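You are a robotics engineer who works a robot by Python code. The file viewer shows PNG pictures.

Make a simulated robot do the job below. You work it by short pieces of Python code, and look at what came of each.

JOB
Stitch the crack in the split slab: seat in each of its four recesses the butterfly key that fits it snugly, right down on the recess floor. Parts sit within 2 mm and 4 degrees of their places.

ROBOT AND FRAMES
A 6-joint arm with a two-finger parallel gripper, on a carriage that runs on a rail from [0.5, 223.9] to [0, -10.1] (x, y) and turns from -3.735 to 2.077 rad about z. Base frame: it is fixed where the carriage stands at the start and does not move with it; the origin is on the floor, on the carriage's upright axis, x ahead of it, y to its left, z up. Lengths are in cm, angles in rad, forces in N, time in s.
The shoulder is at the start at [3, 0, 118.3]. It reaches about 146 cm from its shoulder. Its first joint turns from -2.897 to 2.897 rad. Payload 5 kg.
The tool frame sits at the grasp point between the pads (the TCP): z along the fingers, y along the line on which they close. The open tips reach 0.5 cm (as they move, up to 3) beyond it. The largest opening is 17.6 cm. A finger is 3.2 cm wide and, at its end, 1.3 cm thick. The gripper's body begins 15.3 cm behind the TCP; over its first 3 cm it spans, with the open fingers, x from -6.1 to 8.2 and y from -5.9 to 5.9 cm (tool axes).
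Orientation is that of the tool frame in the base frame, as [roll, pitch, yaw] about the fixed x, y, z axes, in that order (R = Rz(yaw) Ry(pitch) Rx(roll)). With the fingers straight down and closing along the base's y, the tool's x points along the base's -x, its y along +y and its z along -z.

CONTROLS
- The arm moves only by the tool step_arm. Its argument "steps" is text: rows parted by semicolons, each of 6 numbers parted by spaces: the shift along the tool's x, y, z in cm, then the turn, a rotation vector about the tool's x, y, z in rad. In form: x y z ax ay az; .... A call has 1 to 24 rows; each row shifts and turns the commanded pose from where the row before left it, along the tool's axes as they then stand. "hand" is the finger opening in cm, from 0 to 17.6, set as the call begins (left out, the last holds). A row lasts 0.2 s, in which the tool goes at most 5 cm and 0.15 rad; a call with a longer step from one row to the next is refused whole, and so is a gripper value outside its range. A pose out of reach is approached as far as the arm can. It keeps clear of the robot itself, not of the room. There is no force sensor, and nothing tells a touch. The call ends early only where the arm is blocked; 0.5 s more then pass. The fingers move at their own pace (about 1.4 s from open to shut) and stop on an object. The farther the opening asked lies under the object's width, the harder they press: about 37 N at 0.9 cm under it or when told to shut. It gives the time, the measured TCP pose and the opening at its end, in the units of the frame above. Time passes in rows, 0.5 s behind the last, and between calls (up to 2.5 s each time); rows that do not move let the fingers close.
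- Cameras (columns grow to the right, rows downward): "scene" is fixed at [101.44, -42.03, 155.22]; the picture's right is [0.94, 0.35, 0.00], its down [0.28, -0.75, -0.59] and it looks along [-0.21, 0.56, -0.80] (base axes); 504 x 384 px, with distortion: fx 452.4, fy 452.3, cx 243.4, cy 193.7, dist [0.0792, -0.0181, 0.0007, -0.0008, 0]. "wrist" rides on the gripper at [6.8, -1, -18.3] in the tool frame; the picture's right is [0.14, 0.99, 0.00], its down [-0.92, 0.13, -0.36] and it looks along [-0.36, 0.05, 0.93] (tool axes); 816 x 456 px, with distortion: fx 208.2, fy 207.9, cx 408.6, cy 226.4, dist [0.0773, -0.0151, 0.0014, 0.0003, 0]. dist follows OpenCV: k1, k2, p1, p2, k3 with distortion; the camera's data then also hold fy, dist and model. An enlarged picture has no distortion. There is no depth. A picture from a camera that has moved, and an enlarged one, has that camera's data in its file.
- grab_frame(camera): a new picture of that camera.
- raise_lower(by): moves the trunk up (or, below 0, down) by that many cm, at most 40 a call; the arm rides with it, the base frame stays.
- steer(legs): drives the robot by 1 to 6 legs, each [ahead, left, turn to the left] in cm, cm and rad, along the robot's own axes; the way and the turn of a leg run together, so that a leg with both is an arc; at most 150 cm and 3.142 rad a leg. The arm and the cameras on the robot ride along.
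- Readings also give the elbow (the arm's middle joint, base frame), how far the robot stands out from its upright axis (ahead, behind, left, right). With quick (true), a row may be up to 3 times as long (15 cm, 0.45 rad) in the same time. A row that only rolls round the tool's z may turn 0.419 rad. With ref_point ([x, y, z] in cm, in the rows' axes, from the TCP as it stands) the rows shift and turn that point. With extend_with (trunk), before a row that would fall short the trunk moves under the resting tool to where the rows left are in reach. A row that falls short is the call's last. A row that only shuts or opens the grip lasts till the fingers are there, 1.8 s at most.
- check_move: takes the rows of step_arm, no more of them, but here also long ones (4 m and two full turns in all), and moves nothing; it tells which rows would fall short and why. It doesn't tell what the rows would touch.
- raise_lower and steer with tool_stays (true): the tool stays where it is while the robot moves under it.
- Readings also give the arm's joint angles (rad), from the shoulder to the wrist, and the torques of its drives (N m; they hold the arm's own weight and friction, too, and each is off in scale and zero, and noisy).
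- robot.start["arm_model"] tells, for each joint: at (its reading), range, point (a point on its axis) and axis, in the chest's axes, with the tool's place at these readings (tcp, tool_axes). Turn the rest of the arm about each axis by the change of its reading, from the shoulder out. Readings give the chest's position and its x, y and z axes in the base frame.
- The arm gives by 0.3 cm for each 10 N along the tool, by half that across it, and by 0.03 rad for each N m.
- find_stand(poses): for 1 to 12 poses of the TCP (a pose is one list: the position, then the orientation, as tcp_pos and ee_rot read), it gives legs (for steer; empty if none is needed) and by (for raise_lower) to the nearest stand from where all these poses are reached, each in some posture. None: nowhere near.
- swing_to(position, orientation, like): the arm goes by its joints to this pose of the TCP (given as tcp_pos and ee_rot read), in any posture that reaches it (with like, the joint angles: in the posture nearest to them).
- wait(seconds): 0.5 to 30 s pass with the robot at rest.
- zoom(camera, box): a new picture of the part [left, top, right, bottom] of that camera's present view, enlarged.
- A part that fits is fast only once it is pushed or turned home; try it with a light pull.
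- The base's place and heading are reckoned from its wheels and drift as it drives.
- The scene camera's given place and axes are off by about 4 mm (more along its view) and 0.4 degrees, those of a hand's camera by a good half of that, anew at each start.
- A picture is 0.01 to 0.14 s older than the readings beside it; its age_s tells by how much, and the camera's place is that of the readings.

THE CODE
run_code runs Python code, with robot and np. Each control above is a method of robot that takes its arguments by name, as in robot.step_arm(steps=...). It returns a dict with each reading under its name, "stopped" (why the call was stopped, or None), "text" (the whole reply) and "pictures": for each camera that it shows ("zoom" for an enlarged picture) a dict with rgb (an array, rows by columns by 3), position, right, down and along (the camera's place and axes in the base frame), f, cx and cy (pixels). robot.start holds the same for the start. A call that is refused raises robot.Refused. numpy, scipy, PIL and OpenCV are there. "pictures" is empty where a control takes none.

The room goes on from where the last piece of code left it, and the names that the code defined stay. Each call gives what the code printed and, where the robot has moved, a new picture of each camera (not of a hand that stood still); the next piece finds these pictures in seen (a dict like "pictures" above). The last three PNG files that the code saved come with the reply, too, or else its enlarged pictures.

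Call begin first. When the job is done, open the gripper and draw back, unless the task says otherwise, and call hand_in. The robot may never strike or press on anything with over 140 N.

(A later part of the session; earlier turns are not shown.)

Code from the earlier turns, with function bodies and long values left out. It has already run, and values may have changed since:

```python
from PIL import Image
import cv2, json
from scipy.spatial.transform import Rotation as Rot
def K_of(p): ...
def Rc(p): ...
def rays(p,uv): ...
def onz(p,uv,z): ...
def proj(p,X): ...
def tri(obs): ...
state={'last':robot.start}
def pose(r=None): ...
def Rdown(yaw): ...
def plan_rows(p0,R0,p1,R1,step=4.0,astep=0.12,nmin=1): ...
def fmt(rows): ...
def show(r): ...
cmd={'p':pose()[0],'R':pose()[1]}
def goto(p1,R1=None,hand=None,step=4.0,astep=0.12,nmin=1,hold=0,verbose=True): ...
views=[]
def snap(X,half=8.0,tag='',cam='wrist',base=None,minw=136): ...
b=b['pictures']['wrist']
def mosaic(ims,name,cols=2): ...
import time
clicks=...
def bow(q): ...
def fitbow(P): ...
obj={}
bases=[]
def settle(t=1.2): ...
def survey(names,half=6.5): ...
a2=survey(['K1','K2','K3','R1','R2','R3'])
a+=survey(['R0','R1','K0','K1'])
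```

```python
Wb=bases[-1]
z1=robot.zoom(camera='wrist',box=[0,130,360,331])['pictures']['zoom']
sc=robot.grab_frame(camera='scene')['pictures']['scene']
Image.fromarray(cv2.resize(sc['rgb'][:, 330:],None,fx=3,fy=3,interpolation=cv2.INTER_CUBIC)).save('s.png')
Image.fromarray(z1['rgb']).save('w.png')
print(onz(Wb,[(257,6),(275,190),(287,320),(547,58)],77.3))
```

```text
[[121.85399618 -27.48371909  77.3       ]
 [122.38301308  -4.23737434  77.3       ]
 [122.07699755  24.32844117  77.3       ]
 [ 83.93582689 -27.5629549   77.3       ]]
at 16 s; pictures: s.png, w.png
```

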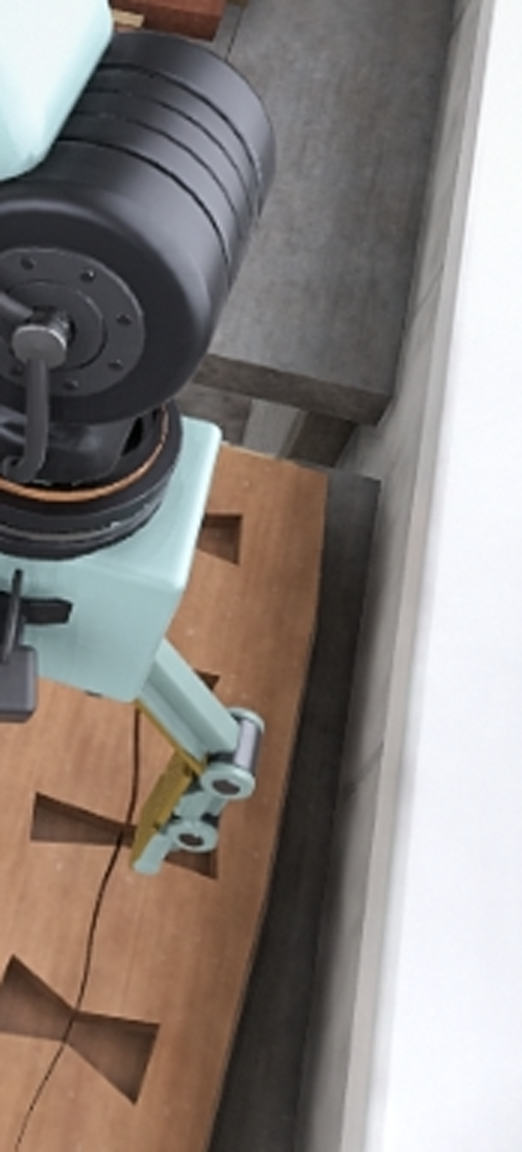

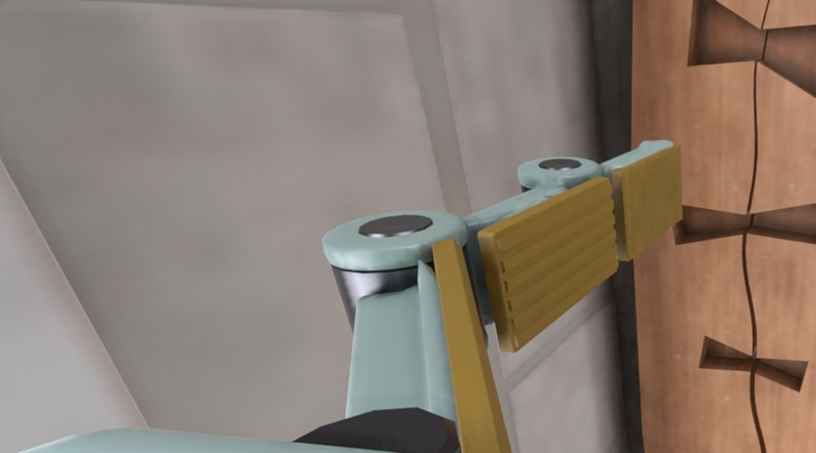

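```python
def xz_line(p,uv):
    r=rays(p,uv);o=np.array(p['position']);return o[[0,2]],r[:,0]/r[:,2]
o1,s1=xz_line(z1,[(0,160),(148,425)]);print(o1,s1)
for uv in [[(330+345/3,1140/3),(330+470/3,40/3)],[(330+368/3,1140/3),(330+440/3,400/3)],[(330+385/3,1000/3),(330+492/3,20/3)]]:
    o2,s2=xz_line(sc,uv);print(s2)
    a_,b_=s1.mean(),s2.mean();z=(o2[0]-o1[0]+a_*o1[1]-b_*o2[1])/(a_-b_);print('x,z',o1[0]+a_*(z-o1[1]),z)
goto([97,-8,96],Rdown(0));goto([100,-8,95],Rdown(-np.pi/2));show(settle())
a=survey(['R0','R1','K0','K1'])
goto([100,18,95],Rdown(-np.pi/2));show(settle())
a+=survey(['R2','R3','K2','K3'])
mosaic(a,'a.png')
```

```text
[100.88 113.31] [-1.87831387 -1.87564797]
[-0.2981138  -0.29460182]
x,z 116.29409835567346 105.09782363193895
[-0.31256024 -0.31142214]
x,z 117.23388896727984 104.59713094959864
[-0.31591223 -0.31663152]
x,z 117.4945034140701 104.45828326926588
t 18.8 tcp [96.91 -8.1  95.85] tilt/yaw deg [ 0.03 -0.23 -0.15] gap 17.59 stop None q [0.086, 0.915, 0.0, 1.314, 0.0, 0.909, -0.082] tq [-2.93, -61.67, -6.07, -4.8, 0.03, 0.05, -1.02]
t 22.1 tcp [99.9  -8.02 94.91] tilt/yaw deg [ -0.26  -0.29 -90.1 ] gap 17.59 stop None q [0.08, 0.97, 0.0, 1.206, -0.005, 0.969, 1.497] tq [1.37, -62.74, -5.13, -6.07, -0.21, -0.18, -1.08]
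t 23.3 tcp [99.92 -8.07 94.88] tilt/yaw deg [ -0.26  -0.29 -89.99] gap 17.59 stop None q [0.08, 0.97, 0.0, 1.206, -0.007, 0.967, 1.494] tq [-1.38, -63.1, -4.69, -5.62, -0.17, 0.05, -1.05]
t 25.2 tcp [100.07  18.03  94.86] tilt/yaw deg [ -0.26  -0.17 -90.05] gap 17.59 stop None q [-0.183, 0.991, 0.0, 1.154, -0.003, 0.998, 1.758] tq [-0.49, -65.94, -5.71, -5.16, -0.12, 0.19, -1.05]
t 26.4 tcp [100.04  18.04  94.89] tilt/yaw deg [-9.000e-02 -6.000e-02 -9.005e+01] gap 17.59 stop None q [-0.183, 0.991, 0.0, 1.155, 0.002, 0.997, 1.754] tq [-1.55, -64.59, -6.39, -5.11, -0.12, 0.26, -1.07]
at 26 s; pictures: scene, wrist, a.png
```

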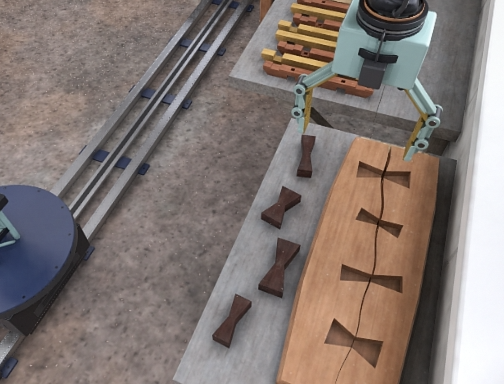

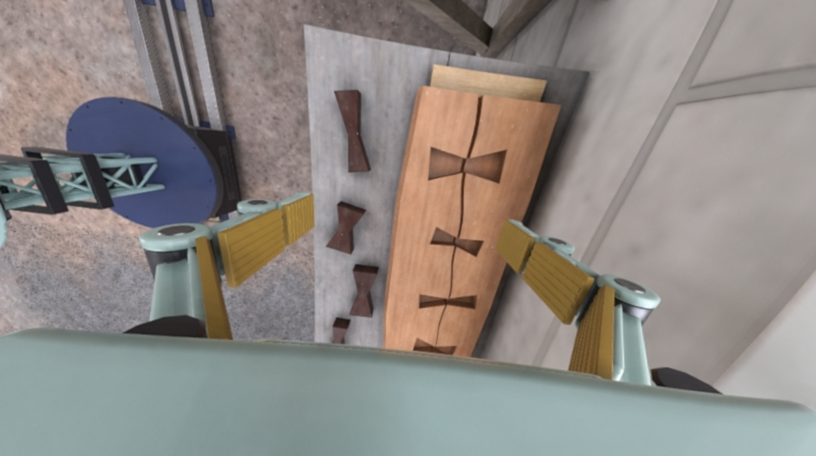

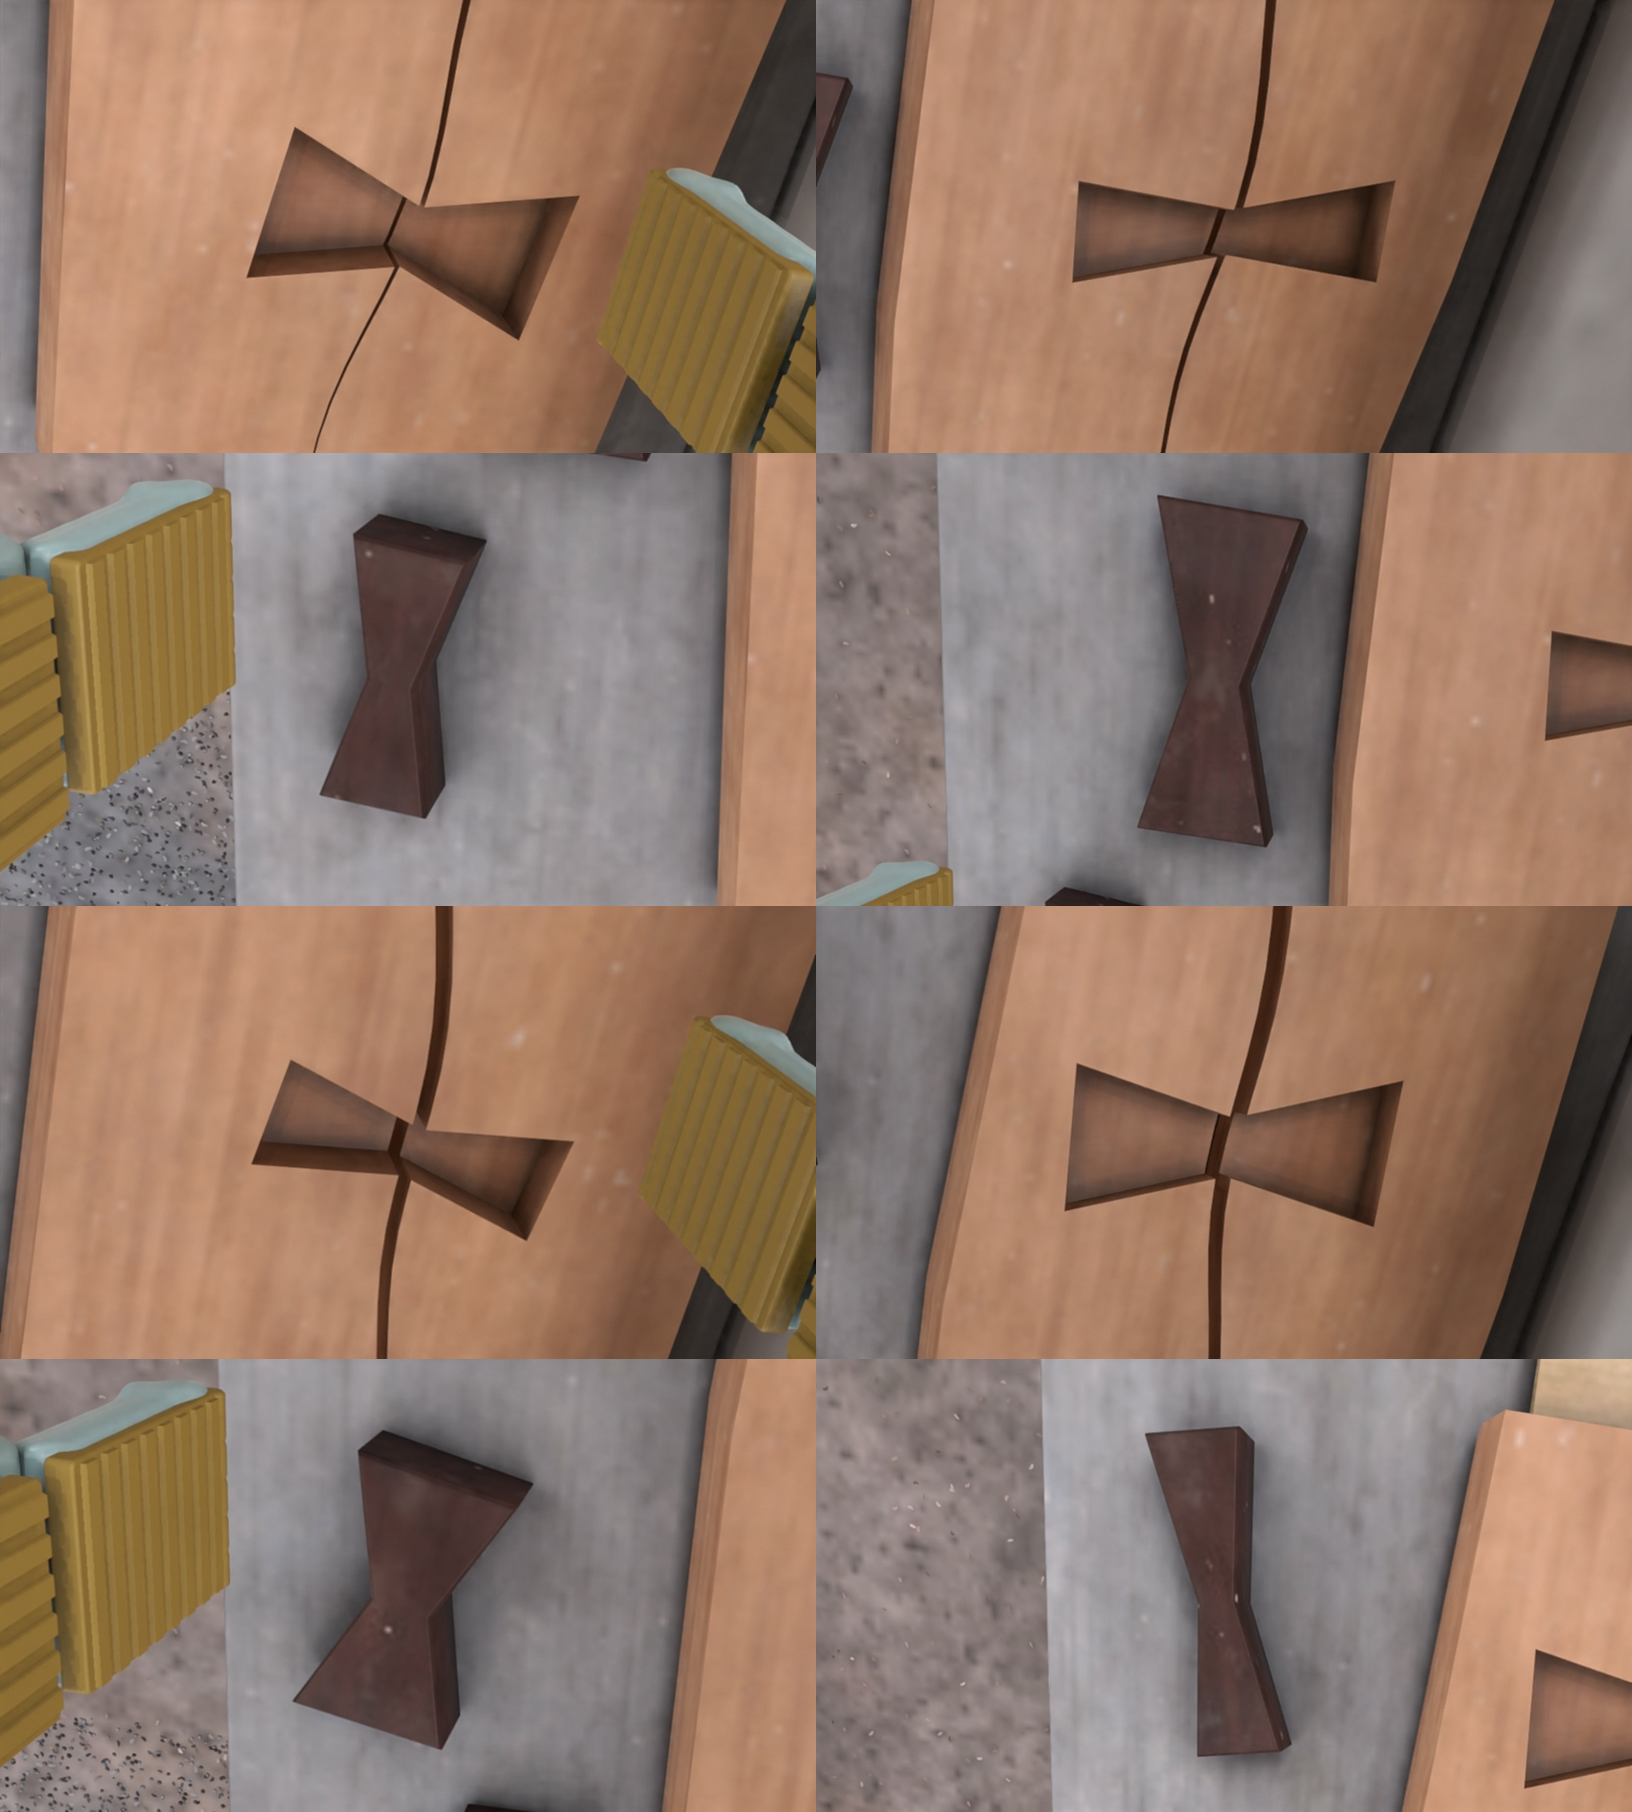

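```python
wl=[bases[-1]]
goto([90,10,112],Rdown(-np.pi/2));show(settle())
wl.append(robot.grab_frame(camera='wrist')['pictures']['wrist'])
goto([84,10,100],Rdown(-np.pi/2));show(settle())
wl.append(robot.grab_frame(camera='wrist')['pictures']['wrist'])
goto([92,10,104],Rot.from_euler('y',-0.6).as_matrix()@Rdown(-np.pi/2));show(settle())
wl.append(robot.grab_frame(camera='wrist')['pictures']['wrist'])
mosaic(wl,'a.png')
```

```text
t 28.1 tcp [ 90.     9.94 111.97] tilt/yaw deg [  0.32   0.34 -89.99] gap 17.59 stop None q [-0.112, 0.686, 0.0, 1.424, 0.005, 1.025, 1.681] tq [-0.83, -56.0, -5.08, -4.75, -0.06, -0.42, -1.26]
t 29.3 tcp [ 90.     9.94 111.98] tilt/yaw deg [-9.000e-02 -1.100e-01 -9.016e+01] gap 17.59 stop None q [-0.113, 0.691, 0.0, 1.414, 0.002, 1.038, 1.684] tq [-1.98, -55.18, -5.71, -5.89, 0.1, -0.09, -1.13]
t 30.5 tcp [ 84.03   9.95 100.05] tilt/yaw deg [-3.000e-02 -1.100e-01 -9.016e+01] gap 17.59 stop None q [-0.122, 0.716, 0.0, 1.667, 0.0, 0.759, 1.695] tq [1.22, -51.91, -5.78, -4.22, -0.12, -0.01, -1.21]
t 31.7 tcp [ 84.04   9.97 100.  ] tilt/yaw deg [-9.000e-02 -1.100e-01 -9.016e+01] gap 17.59 stop None q [-0.122, 0.717, 0.0, 1.665, 0.002, 0.763, 1.693] tq [-2.03, -51.76, -5.43, -1.86, -0.12, 0.26, -1.27]
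t 34.0 tcp [ 92.13   9.89 104.08] tilt/yaw deg [ 3.292e+01 -6.000e-02 -8.987e+01] gap 17.59 stop None q [-0.14, 0.623, 0.0, 1.922, -1.216, 0.079, 2.902] tq [-2.08, -48.97, -5.33, -2.26, -0.16, -0.7, -1.01]
t 35.2 tcp [ 92.14   9.89 104.1 ] tilt/yaw deg [ 3.292e+01 -6.000e-02 -8.987e+01] gap 17.59 stop None q [-0.14, 0.623, 0.0, 1.922, -1.218, 0.079, 2.904] tq [-1.02, -47.5, -5.99, -4.75, 0.09, -0.57, -1.1]
at 35 s; pictures: scene, wrist, a.png
```

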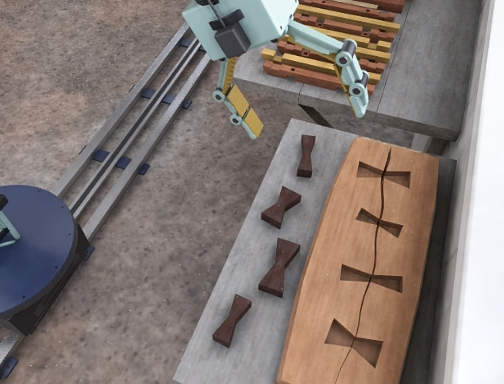

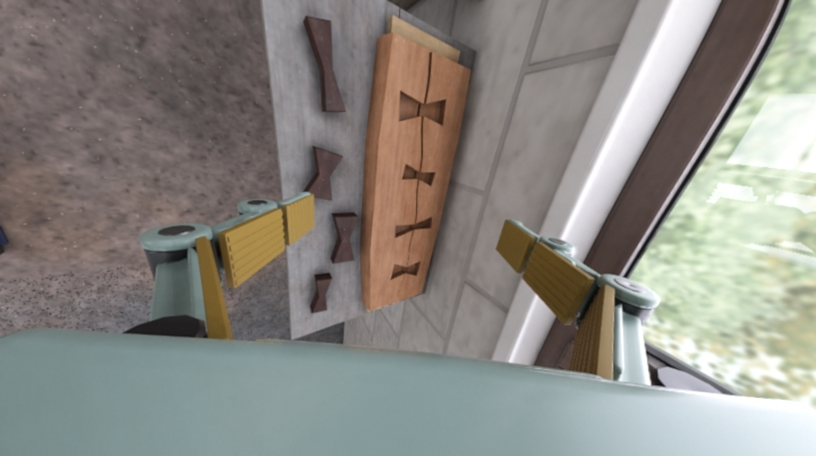

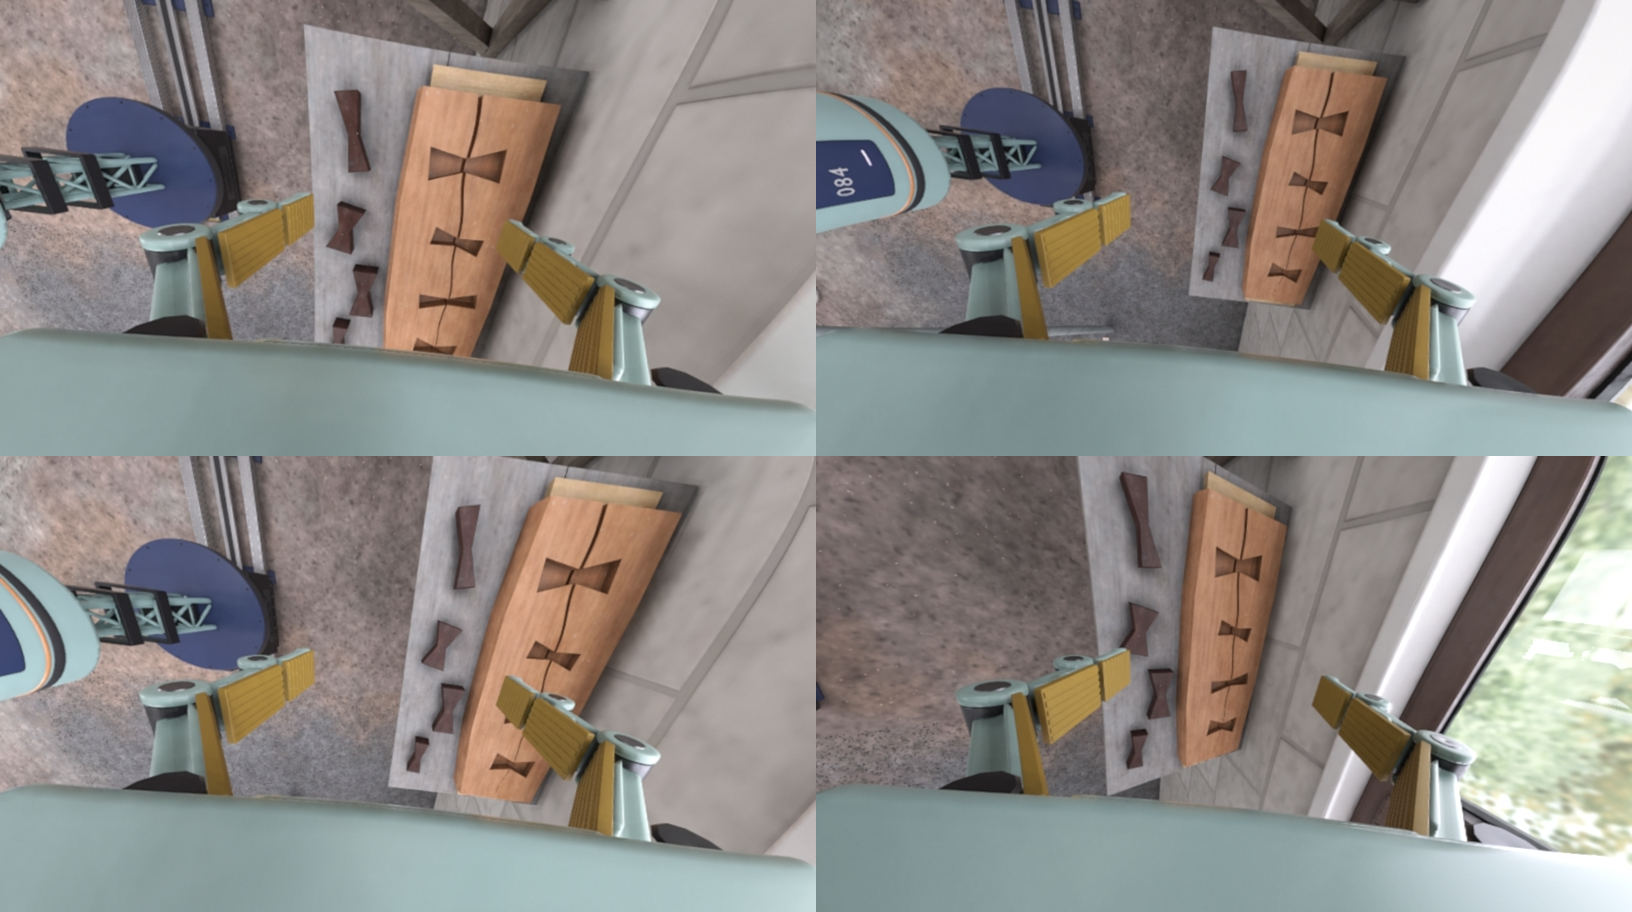

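```python
obs=[(wl[0],[(814,277),(722,384)]),(wl[1],[(750,2),(560,352)]),(wl[2],[(814,356),(766,395)]),(wl[3],[(636,2),(494,355)]),(z1,[(0,160),(148,425)])]
A=[];B=[]
for p,uv in obs:
    o,s=xz_line(p,uv);print(o,s);s=s.mean();n=np.hypot(1,s);A.append([1/n,-s/n]);B.append((o[0]-s*o[1])/n)
x=np.linalg.lstsq(np.array(A),np.array(B),rcond=None)[0];print(x,np.array(A)@x-B)
zz=robot.zoom(camera='wrist',box=[450,0,816,205])
```

```text
[ 99.13 113.24] [-2.14947765 -2.17510574]
[ 89.19 130.42] [-1.0865862  -1.10352063]
[ 83.13 118.29] [-2.59139497 -2.51675937]
[ 81.37 119.01] [-2.48233975 -2.57800808]
[100.88 113.31] [-1.87831387 -1.87564797]
[117.04577105 104.90942048] [-0.0408725  -0.05372814 -0.09452218 -0.00042175  0.18716066]
at 35 s; pictures: 082_zoom.png
```

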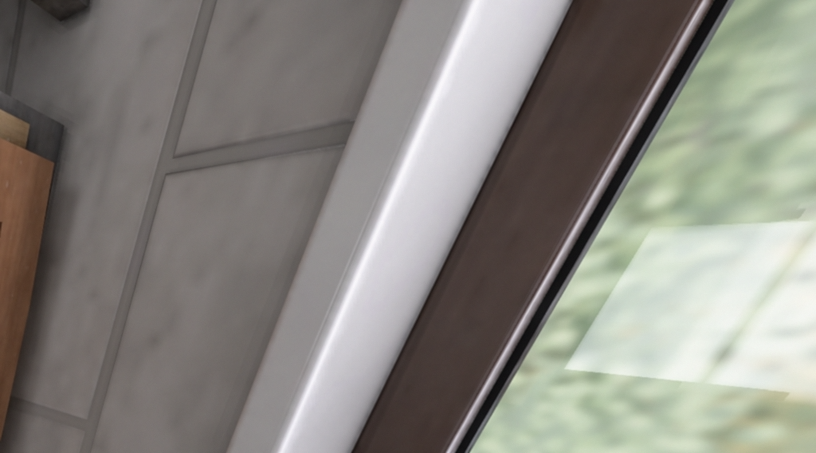

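```python
goto([90,10,102],Rdown(-np.pi/2));settle()
from scipy.optimize import least_squares
from scipy.ndimage import map_coordinates, gaussian_filter
cal={'m':np.zeros(6)}
gp={}
def corr(p,m=None,g=None):
    q=dict(p)
    if p.get('cam','wrist')!='wrist': return q
    m=cal['m'] if m is None else m
    R=Rc(p).T; o=np.array(p['position'],float)
    U,_,Vt=np.linalg.svd(R);R=U@Vt
    o=o+R@m[:3];R=R@Rot.from_rotvec(m[3:]).as_matrix()
    if g is not None:
        dR=Rot.from_rotvec(g[3:]).as_matrix();o=p['tcp']+dR@(o-p['tcp'])+g[:3];R=dR@R
    q['position']=o;q['right'],q['down'],q['along']=R.T
    return q
def gray(p):
    if 'g' not in p: p['g']=gaussian_filter(p['rgb'].astype(float).mean(2),0.8)
    return p['g']
def edge_obs(p,pc,q,kind,zb=None,rng=8,n=14,minc=4):
    """returns list of (edge index, level(0 top,1 bottom), uv, strength)"""
    G=gray(p);P=bow(q);out=[];H,W=G.shape
    if kind=='K':
        Pb=P.copy();Pb[:,2]=zb
        M=np.zeros((H,W),np.uint8);ut=proj(pc,P);ub=proj(pc,Pb)
        for poly in [ut,ub]+[np.array([ut[i],ut[(i+1)%6],ub[(i+1)%6],ub[i]]) for i in range(6)]:
            cv2.fillPoly(M,[np.round(poly*16).astype(np.int32)],1,shift=4)
    for i in range(6):
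        A,B=P[i].copy(),P[(i+1)%6].copy();d=B-A;nw=np.array([d[1],-d[0],0]);nw/=np.linalg.norm(nw);lev=0
        if kind=='K' and (pc['position']-A)@nw>0: A[2]=B[2]=zb;lev=1
        ua,ub_=proj(pc,[A,B]);t=(ub_-ua)/np.linalg.norm(ub_-ua);nn=np.array([t[1],-t[0]])
        if (proj(pc,(A+B)/2+nw*0.1)[0]-proj(pc,(A+B)/2)[0])@nn<0: nn=-nn
        for s in np.linspace(0.12,0.88,n):
            u=proj(pc,A+s*(B-A))[0]
            if not(rng+4<u[0]<W-rng-4 and rng+4<u[1]<H-rng-4): continue
            if kind=='K':
                w=np.round(u+nn*2.5).astype(int)
                if M[w[1],w[0]]: continue
            ds=np.arange(-rng,rng+.01,0.25)
            pts=u[None,None]+ds[:,None,None]*nn+np.array([-2,-1,0,1,2])[None,:,None]*t
            pr=map_coordinates(G,[pts[...,1],pts[...,0]],order=1).mean(1)
            g=(pr[4:]-pr[:-4]);dd=ds[2:-2]
            j=np.argmax(g)
            if j<2 or j>len(g)-3 or g[j]<minc*0.5: continue
            lo=max(j-5,0);hi=min(j+6,len(g));wt=np.clip(g[lo:hi]-0.6*g[j],0,None);off=(wt*dd[lo:hi]).sum()/wt.sum()
            e=u+off*nn
            c=p['rgb'][int(e[1]+4*nn[1]),int(e[0]+4*nn[0])].astype(float);c2=p['rgb'][int(e[1]-4*nn[1]),int(e[0]-4*nn[0])].astype(float)
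            if any(cc[1]>0.74*cc[0] and cc[2]<0.55*cc[1] for cc in (c,c2)): continue
            out.append((i,lev,e,g[j]))
    return out
def edge_res(pc,q,ob,zb=None):
    if len(ob)==0: return np.zeros(0)
    P=bow(q);ut=proj(pc,P)
    if zb is not None: P[:,2]=zb;ub=proj(pc,P)
    else: ub=ut
    U=np.stack([ut,ub]);i=np.array([o[0] for o in ob]);l=np.array([o[1] for o in ob]);e=np.array([o[2] for o in ob])
    a=U[l,i];b_=U[l,(i+1)%6];t=b_-a;t/=np.linalg.norm(t,axis=1,keepdims=True)
    return (e-a)[:,0]*t[:,1]-(e-a)[:,1]*t[:,0]
names=list(obj);ztab=77.3
def bundle(vs,rng,names=names,fs=0.7):
    global ztab
    gs=sorted({v['grp'] for v in vs})
    for g in gs: gp.setdefault(g,np.zeros(6))
    O=[edge_obs(v,corr(v,g=gp[v['grp']]),obj[v['tag']],v['tag'][0],ztab,rng) for v in vs]
    x0=np.r_[cal['m'],ztab,np.concatenate([obj[k] for k in names]),np.concatenate([gp[g] for g in gs])]
    def un(x):
        return x[:6],x[6],{k:x[7+7*i:14+7*i] for i,k in enumerate(names)},{g:x[7+7*len(names)+6*i:13+7*len(names)+6*i] for i,g in enumerate(gs)}
    def f(x,sep=False):
        m,zb,o,g=un(x)
        rs=[edge_res(corr(v,m,g[v['grp']]),o[v['tag']],ob,zb) for v,ob in zip(vs,O)]
        if sep: return rs
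        r=np.concatenate(rs);r=np.sign(r)*fs*np.sqrt(np.log1p((r/fs)**2))
        return np.r_[r/1.2,m/[.3,.3,.3,.005,.005,.005],np.concatenate([g[k]/[.03,.03,.03,.001,.001,.001] for k in gs])]
    s=least_squares(f,x0,x_scale='jac',max_nfev=25)
    m,zb,o,g=un(s.x);cal['m']=m;ztab=zb;obj.update(o);gp.update(g)
    rs=f(s.x,True)
    print('rng',rng,'med',np.round(np.median(np.abs(np.concatenate(rs))),2),'m',np.round(m[:3],3),np.round(np.degrees(m[3:]),3),'ztab',round(ztab,3))
    return rs,s
t0=time.time()
for rng,fs in [(16,4),(10,2),(5,.7)]:
    rs,s=bundle(views,rng,fs=fs)
print(time.time()-t0)
def pobj():
    for k in obj: print(k,np.round(obj[k][[0,1,2,4,5,6]],3).tolist(),round(np.degrees(obj[k][3]),2))
pobj()
for g in gp: print(g,np.round(gp[g][:3],3),np.round(np.degrees(gp[g][3:]),3))
print([(v['tag'],len(r),round(float(np.median(np.abs(r))),2)) for v,r in zip(views,rs)])
```

```text
t 37.4 tcp [ 89.9   10.05 102.  ] tilt/yaw deg [ 2.000e-02 -6.000e-02 -9.005e+01] gap 17.59 stop None q [-0.115, 0.77, 0.0, 1.494, 0.0, 0.88, 1.686] tq [-1.26, -56.37, -5.62, -4.69, -0.1, 0.0, -1.0]
rng 16 med 0.11 m [ 0.012 -0.088 -0.033] [-0.02  -0.194  0.231] ztab 78.239
rng 10 med 0.09 m [ 0.013 -0.077 -0.017] [ 0.014 -0.193  0.23 ] ztab 78.23
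rng 5 med 0.09 m [ 0.01  -0.079 -0.016] [ 0.012 -0.188  0.227] ztab 78.235
42.469491481781006
K0 [89.416, -15.472, 80.443, 8.19, 3.194, 1.396] 83.35
K1 [93.871, -2.993, 80.465, 10.386, 4.594, 1.793] 88.94
K2 [90.02, 9.886, 80.461, 8.183, 4.593, 1.794] 76.92
K3 [90.95, 24.992, 80.449, 10.384, 3.193, 1.395] 101.23
R0 [109.16, -12.917, 82.245, 8.248, 4.638, 1.848] -6.27
R1 [109.643, -0.925, 82.243, 10.441, 3.241, 1.446] 7.73
R2 [108.796, 11.065, 82.247, 8.241, 3.24, 1.447] -9.24
R3 [107.45, 23.059, 82.254, 10.442, 4.637, 1.848] 4.77
0 [ 0.099 -0.028 -0.026] [-0.031 -0.091 -0.114]
1 [-0.015  0.022 -0.044] [0.002 0.051 0.09 ]
2 [-0.041 -0.045  0.01 ] [-0.04  -0.042 -0.036]
3 [ 0.013  0.034 -0.031] [ 0.012 -0.022  0.006]
4 [-0.06  -0.031 -0.001] [-0.022  0.047  0.072]
5 [ 0.012 -0.009  0.046] [-0.002 -0.035  0.028]
6 [-0.008  0.057  0.045] [ 0.073 -0.005 -0.059]
[('K0', 84, 0.14), ('K1', 83, 0.22), ('K2', 84, 0.09), ('K3', 84, 0.11), ('R0', 84, 0.04), ('R1', 84, 0.12), ('R2', 84, 0.05), ('R3', 84, 0.03), ('K0', 83, 0.14), ('K1', 82, 0.17), ('K2', 77, 0.09), ('R0', 84, 0.06), ('R1', 84, 0.06), ('R2', 84, 0.1), ('K1', 70, 0.14), ('K2', 72, 0.09), ('K3', 84, 0.18), ('R1', 65, 0.11), ('R2', 84, 0.1), ('R3', 84, 0.11), ('R1', 84, 0.07), ('R2', 84, 0.05), ('R3', 84, 0.1), ('K3', 84, 0.13), ('R0', 84, 0.05), ('R1', 74, 0.06), ('K0', 84, 0.12), ('K1', 84, 0.15), ('R0', 84, 0.06), ('R1', 84, 0.07), ('K0', 84, 0.08), ('K1', 84, 0.14), ('R2', 84, 0.1), ('R3', 84, 0.08), ('K2', 81, 0.16), ('K3', 84, 0.13)]
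at 39 s; pictures: scene, wrist
```

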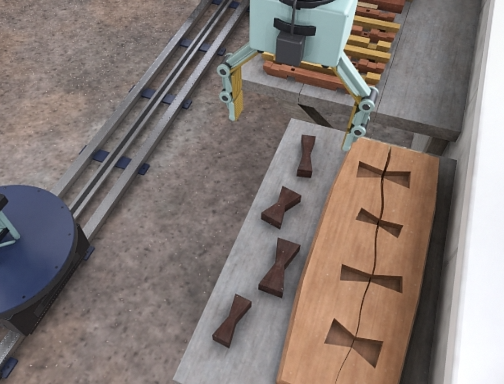

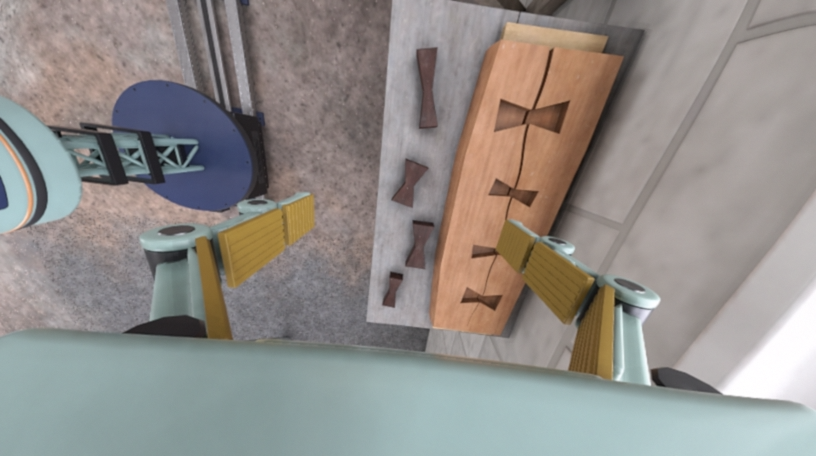

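```python
def overlay(p,polys,scale=2,crop=None,g=None):
    pc=corr(p,g=gp.get(p.get('grp')) if g is None else g)
    im=cv2.resize(p['rgb'],None,fx=scale,fy=scale,interpolation=cv2.INTER_CUBIC)
    cols=[(0,255,0),(0,255,255),(255,255,0),(255,0,255)]
    for j,P in enumerate(polys):
        u=(proj(pc,P)+.5)*scale-.5
        for a_ in u: cv2.circle(im,tuple(np.round(a_*16).astype(int)),30,cols[j%4],-1,cv2.LINE_AA,4)
    if crop: im=im[crop[1]*scale:crop[3]*scale,crop[0]*scale:crop[2]*scale]
    return im
def atz(q,z): q=q.copy();q[2]=z;return bow(q)
bright=lambda im,g=0.6:(255*(im/255.)**g).astype(np.uint8)
ims=[overlay(views[i],[atz(obj[views[i]['tag']],z) for z in (82.25,81.0,80.5,80.0)],2,[200,50,620,400]) for i in (11,13,22,28)]
mosaic(ims,'a.png')
z=robot.zoom(camera='scene',box=[195,280,279,352])['pictures']['zoom']
z2=robot.zoom(camera='scene',box=[240,232,324,302])['pictures']['zoom']
mosaic([bright(cv2.resize(z['rgb'],None,fx=1.6,fy=1.6,interpolation=cv2.INTER_CUBIC)),bright(cv2.resize(z2['rgb'],None,fx=1.6,fy=1.6,interpolation=cv2.INTER_CUBIC))],'b.png')
```

```text
at 39 s; pictures: a.png, b.png
```

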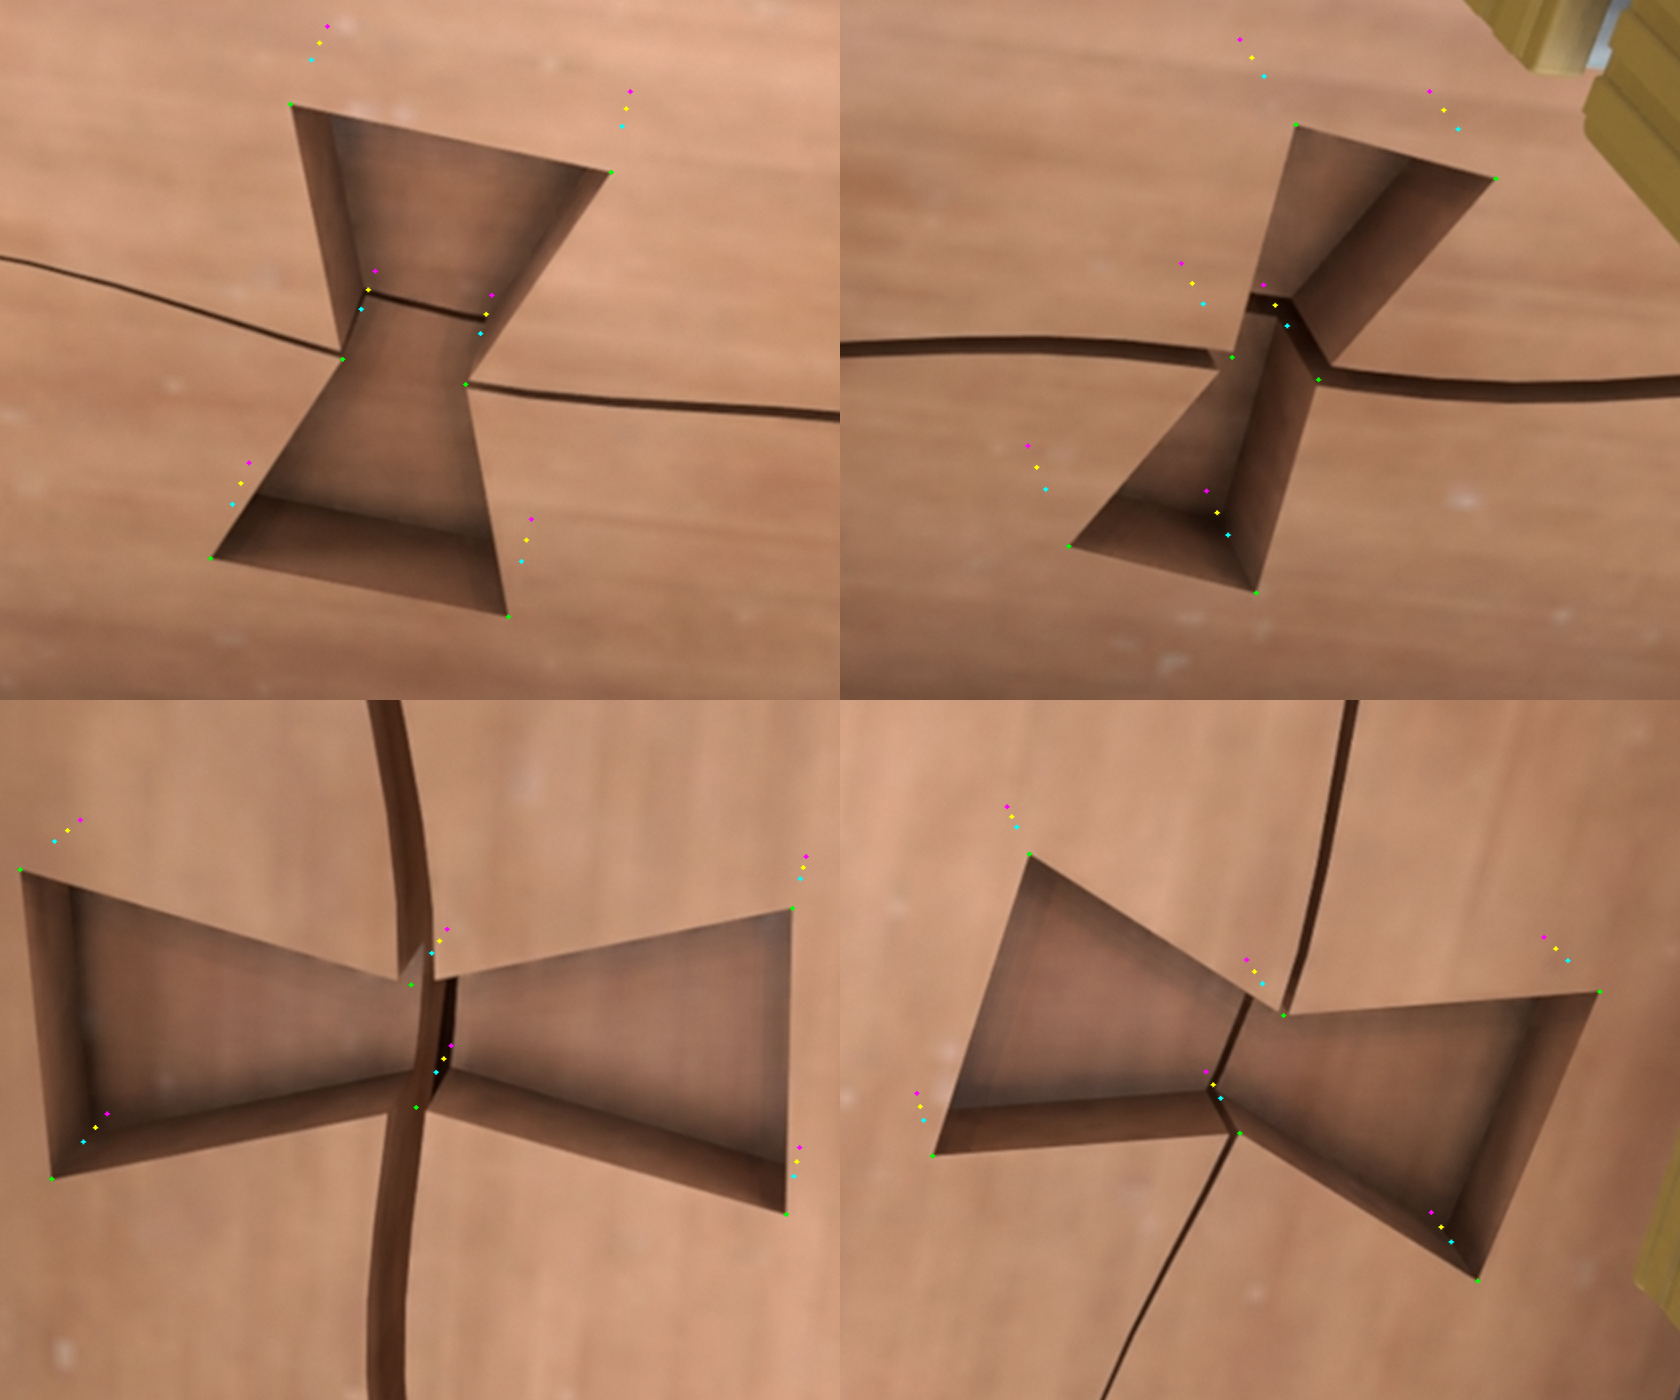

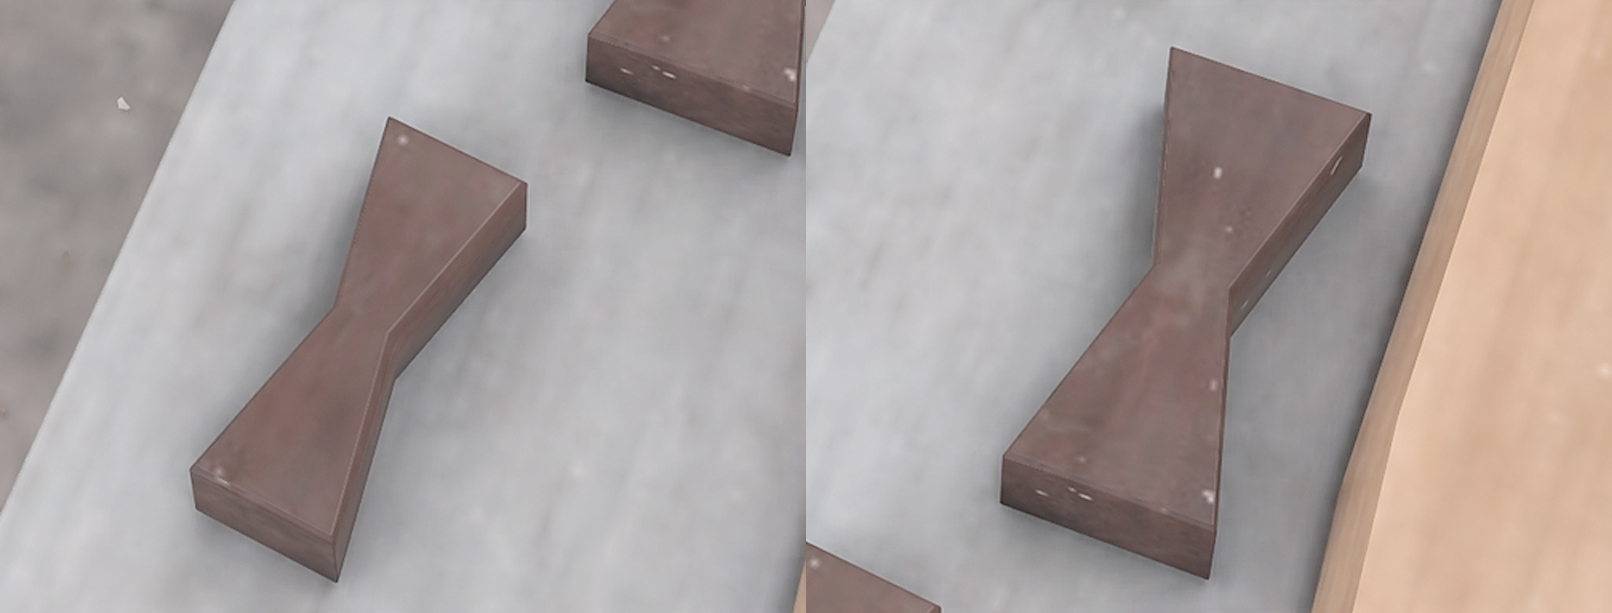

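```python
goto([98,0,92],Rdown(np.pi/2*-1),hand=10.4);show(settle(1.5))
sc=robot.grab_frame(camera='scene')['pictures']['scene']
p,R=pose()
def zoomat(cam,X,w):
    base=robot.grab_frame(camera=cam)['pictures'][cam];H,W=base['rgb'].shape[:2]
    c=proj(base,X)[0];h=w*H/W;l=np.clip(c[0]-w/2,0,W-w);t=np.clip(c[1]-h/2,0,H-h)
    z=dict(robot.zoom(camera=cam,box=[int(round(l)),int(round(t)),int(round(l+w)),int(round(t+h))])['pictures']['zoom'])
    z['cam']=cam;z['tcp'],z['Rt']=pose();z['gap']=state['last']['finger_gap'];return z
def T2W(X,p=None,R=None):
    if p is None: p,R=pose()
    return np.array(X,float).reshape(-1,3)@R.T+p
def drawlines(pic,segs,scale=2,col=(255,0,0),im=None):
    pc=corr(pic)
    if im is None: im=cv2.resize(pic['rgb'],None,fx=scale,fy=scale,interpolation=cv2.INTER_CUBIC)
    for S in segs:
        u=(proj(pc,S)+.5)*scale-.5
        cv2.polylines(im,[np.round(u*16).astype(np.int32)],False,col,1,cv2.LINE_AA,4)
    return im
zb=zoomat('scene',T2W([0,0,-16])[0],250)
rect=lambda x0,x1,y,z:T2W([[x0,-y,z],[x1,-y,z],[x1,y,z],[x0,y,z],[x0,-y,z]])
im=drawlines(zb,[rect(-4.5,4.5,5.9,-15.3),rect(-4.5,4.5,5.9,-24)],3)
im=drawlines(zb,[np.array([[117,-20,z],[117,40,z]]) for z in (104.9,108.5)],3,(0,0,255),im)
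Image.fromarray(im).save('a.png')
fz={}
fz[10.4]=[zoomat('wrist',T2W([0,s*5.2,1])[0],136) for s in (-1,1)]
mosaic(fz[10.4],'b.png')
```

```text
t 40.0 tcp [97.86 -0.16 91.98] tilt/yaw deg [ -0.55   0.17 -90.16] gap 10.39 stop None q [0.002, 0.965, 0.0, 1.29, 0.003, 0.895, 1.569] tq [-1.94, -59.68, -5.86, -5.41, 0.33, 0.74, -1.12]
t 41.5 tcp [97.84 -0.12 92.  ] tilt/yaw deg [-9.000e-02 -1.700e-01 -9.005e+01] gap 10.39 stop None q [0.0, 0.962, 0.0, 1.3, -0.003, 0.881, 1.576] tq [-1.64, -62.66, -5.46, -5.16, -0.06, 0.11, -1.2]
at 41 s; pictures: scene, wrist, a.png, b.png
```

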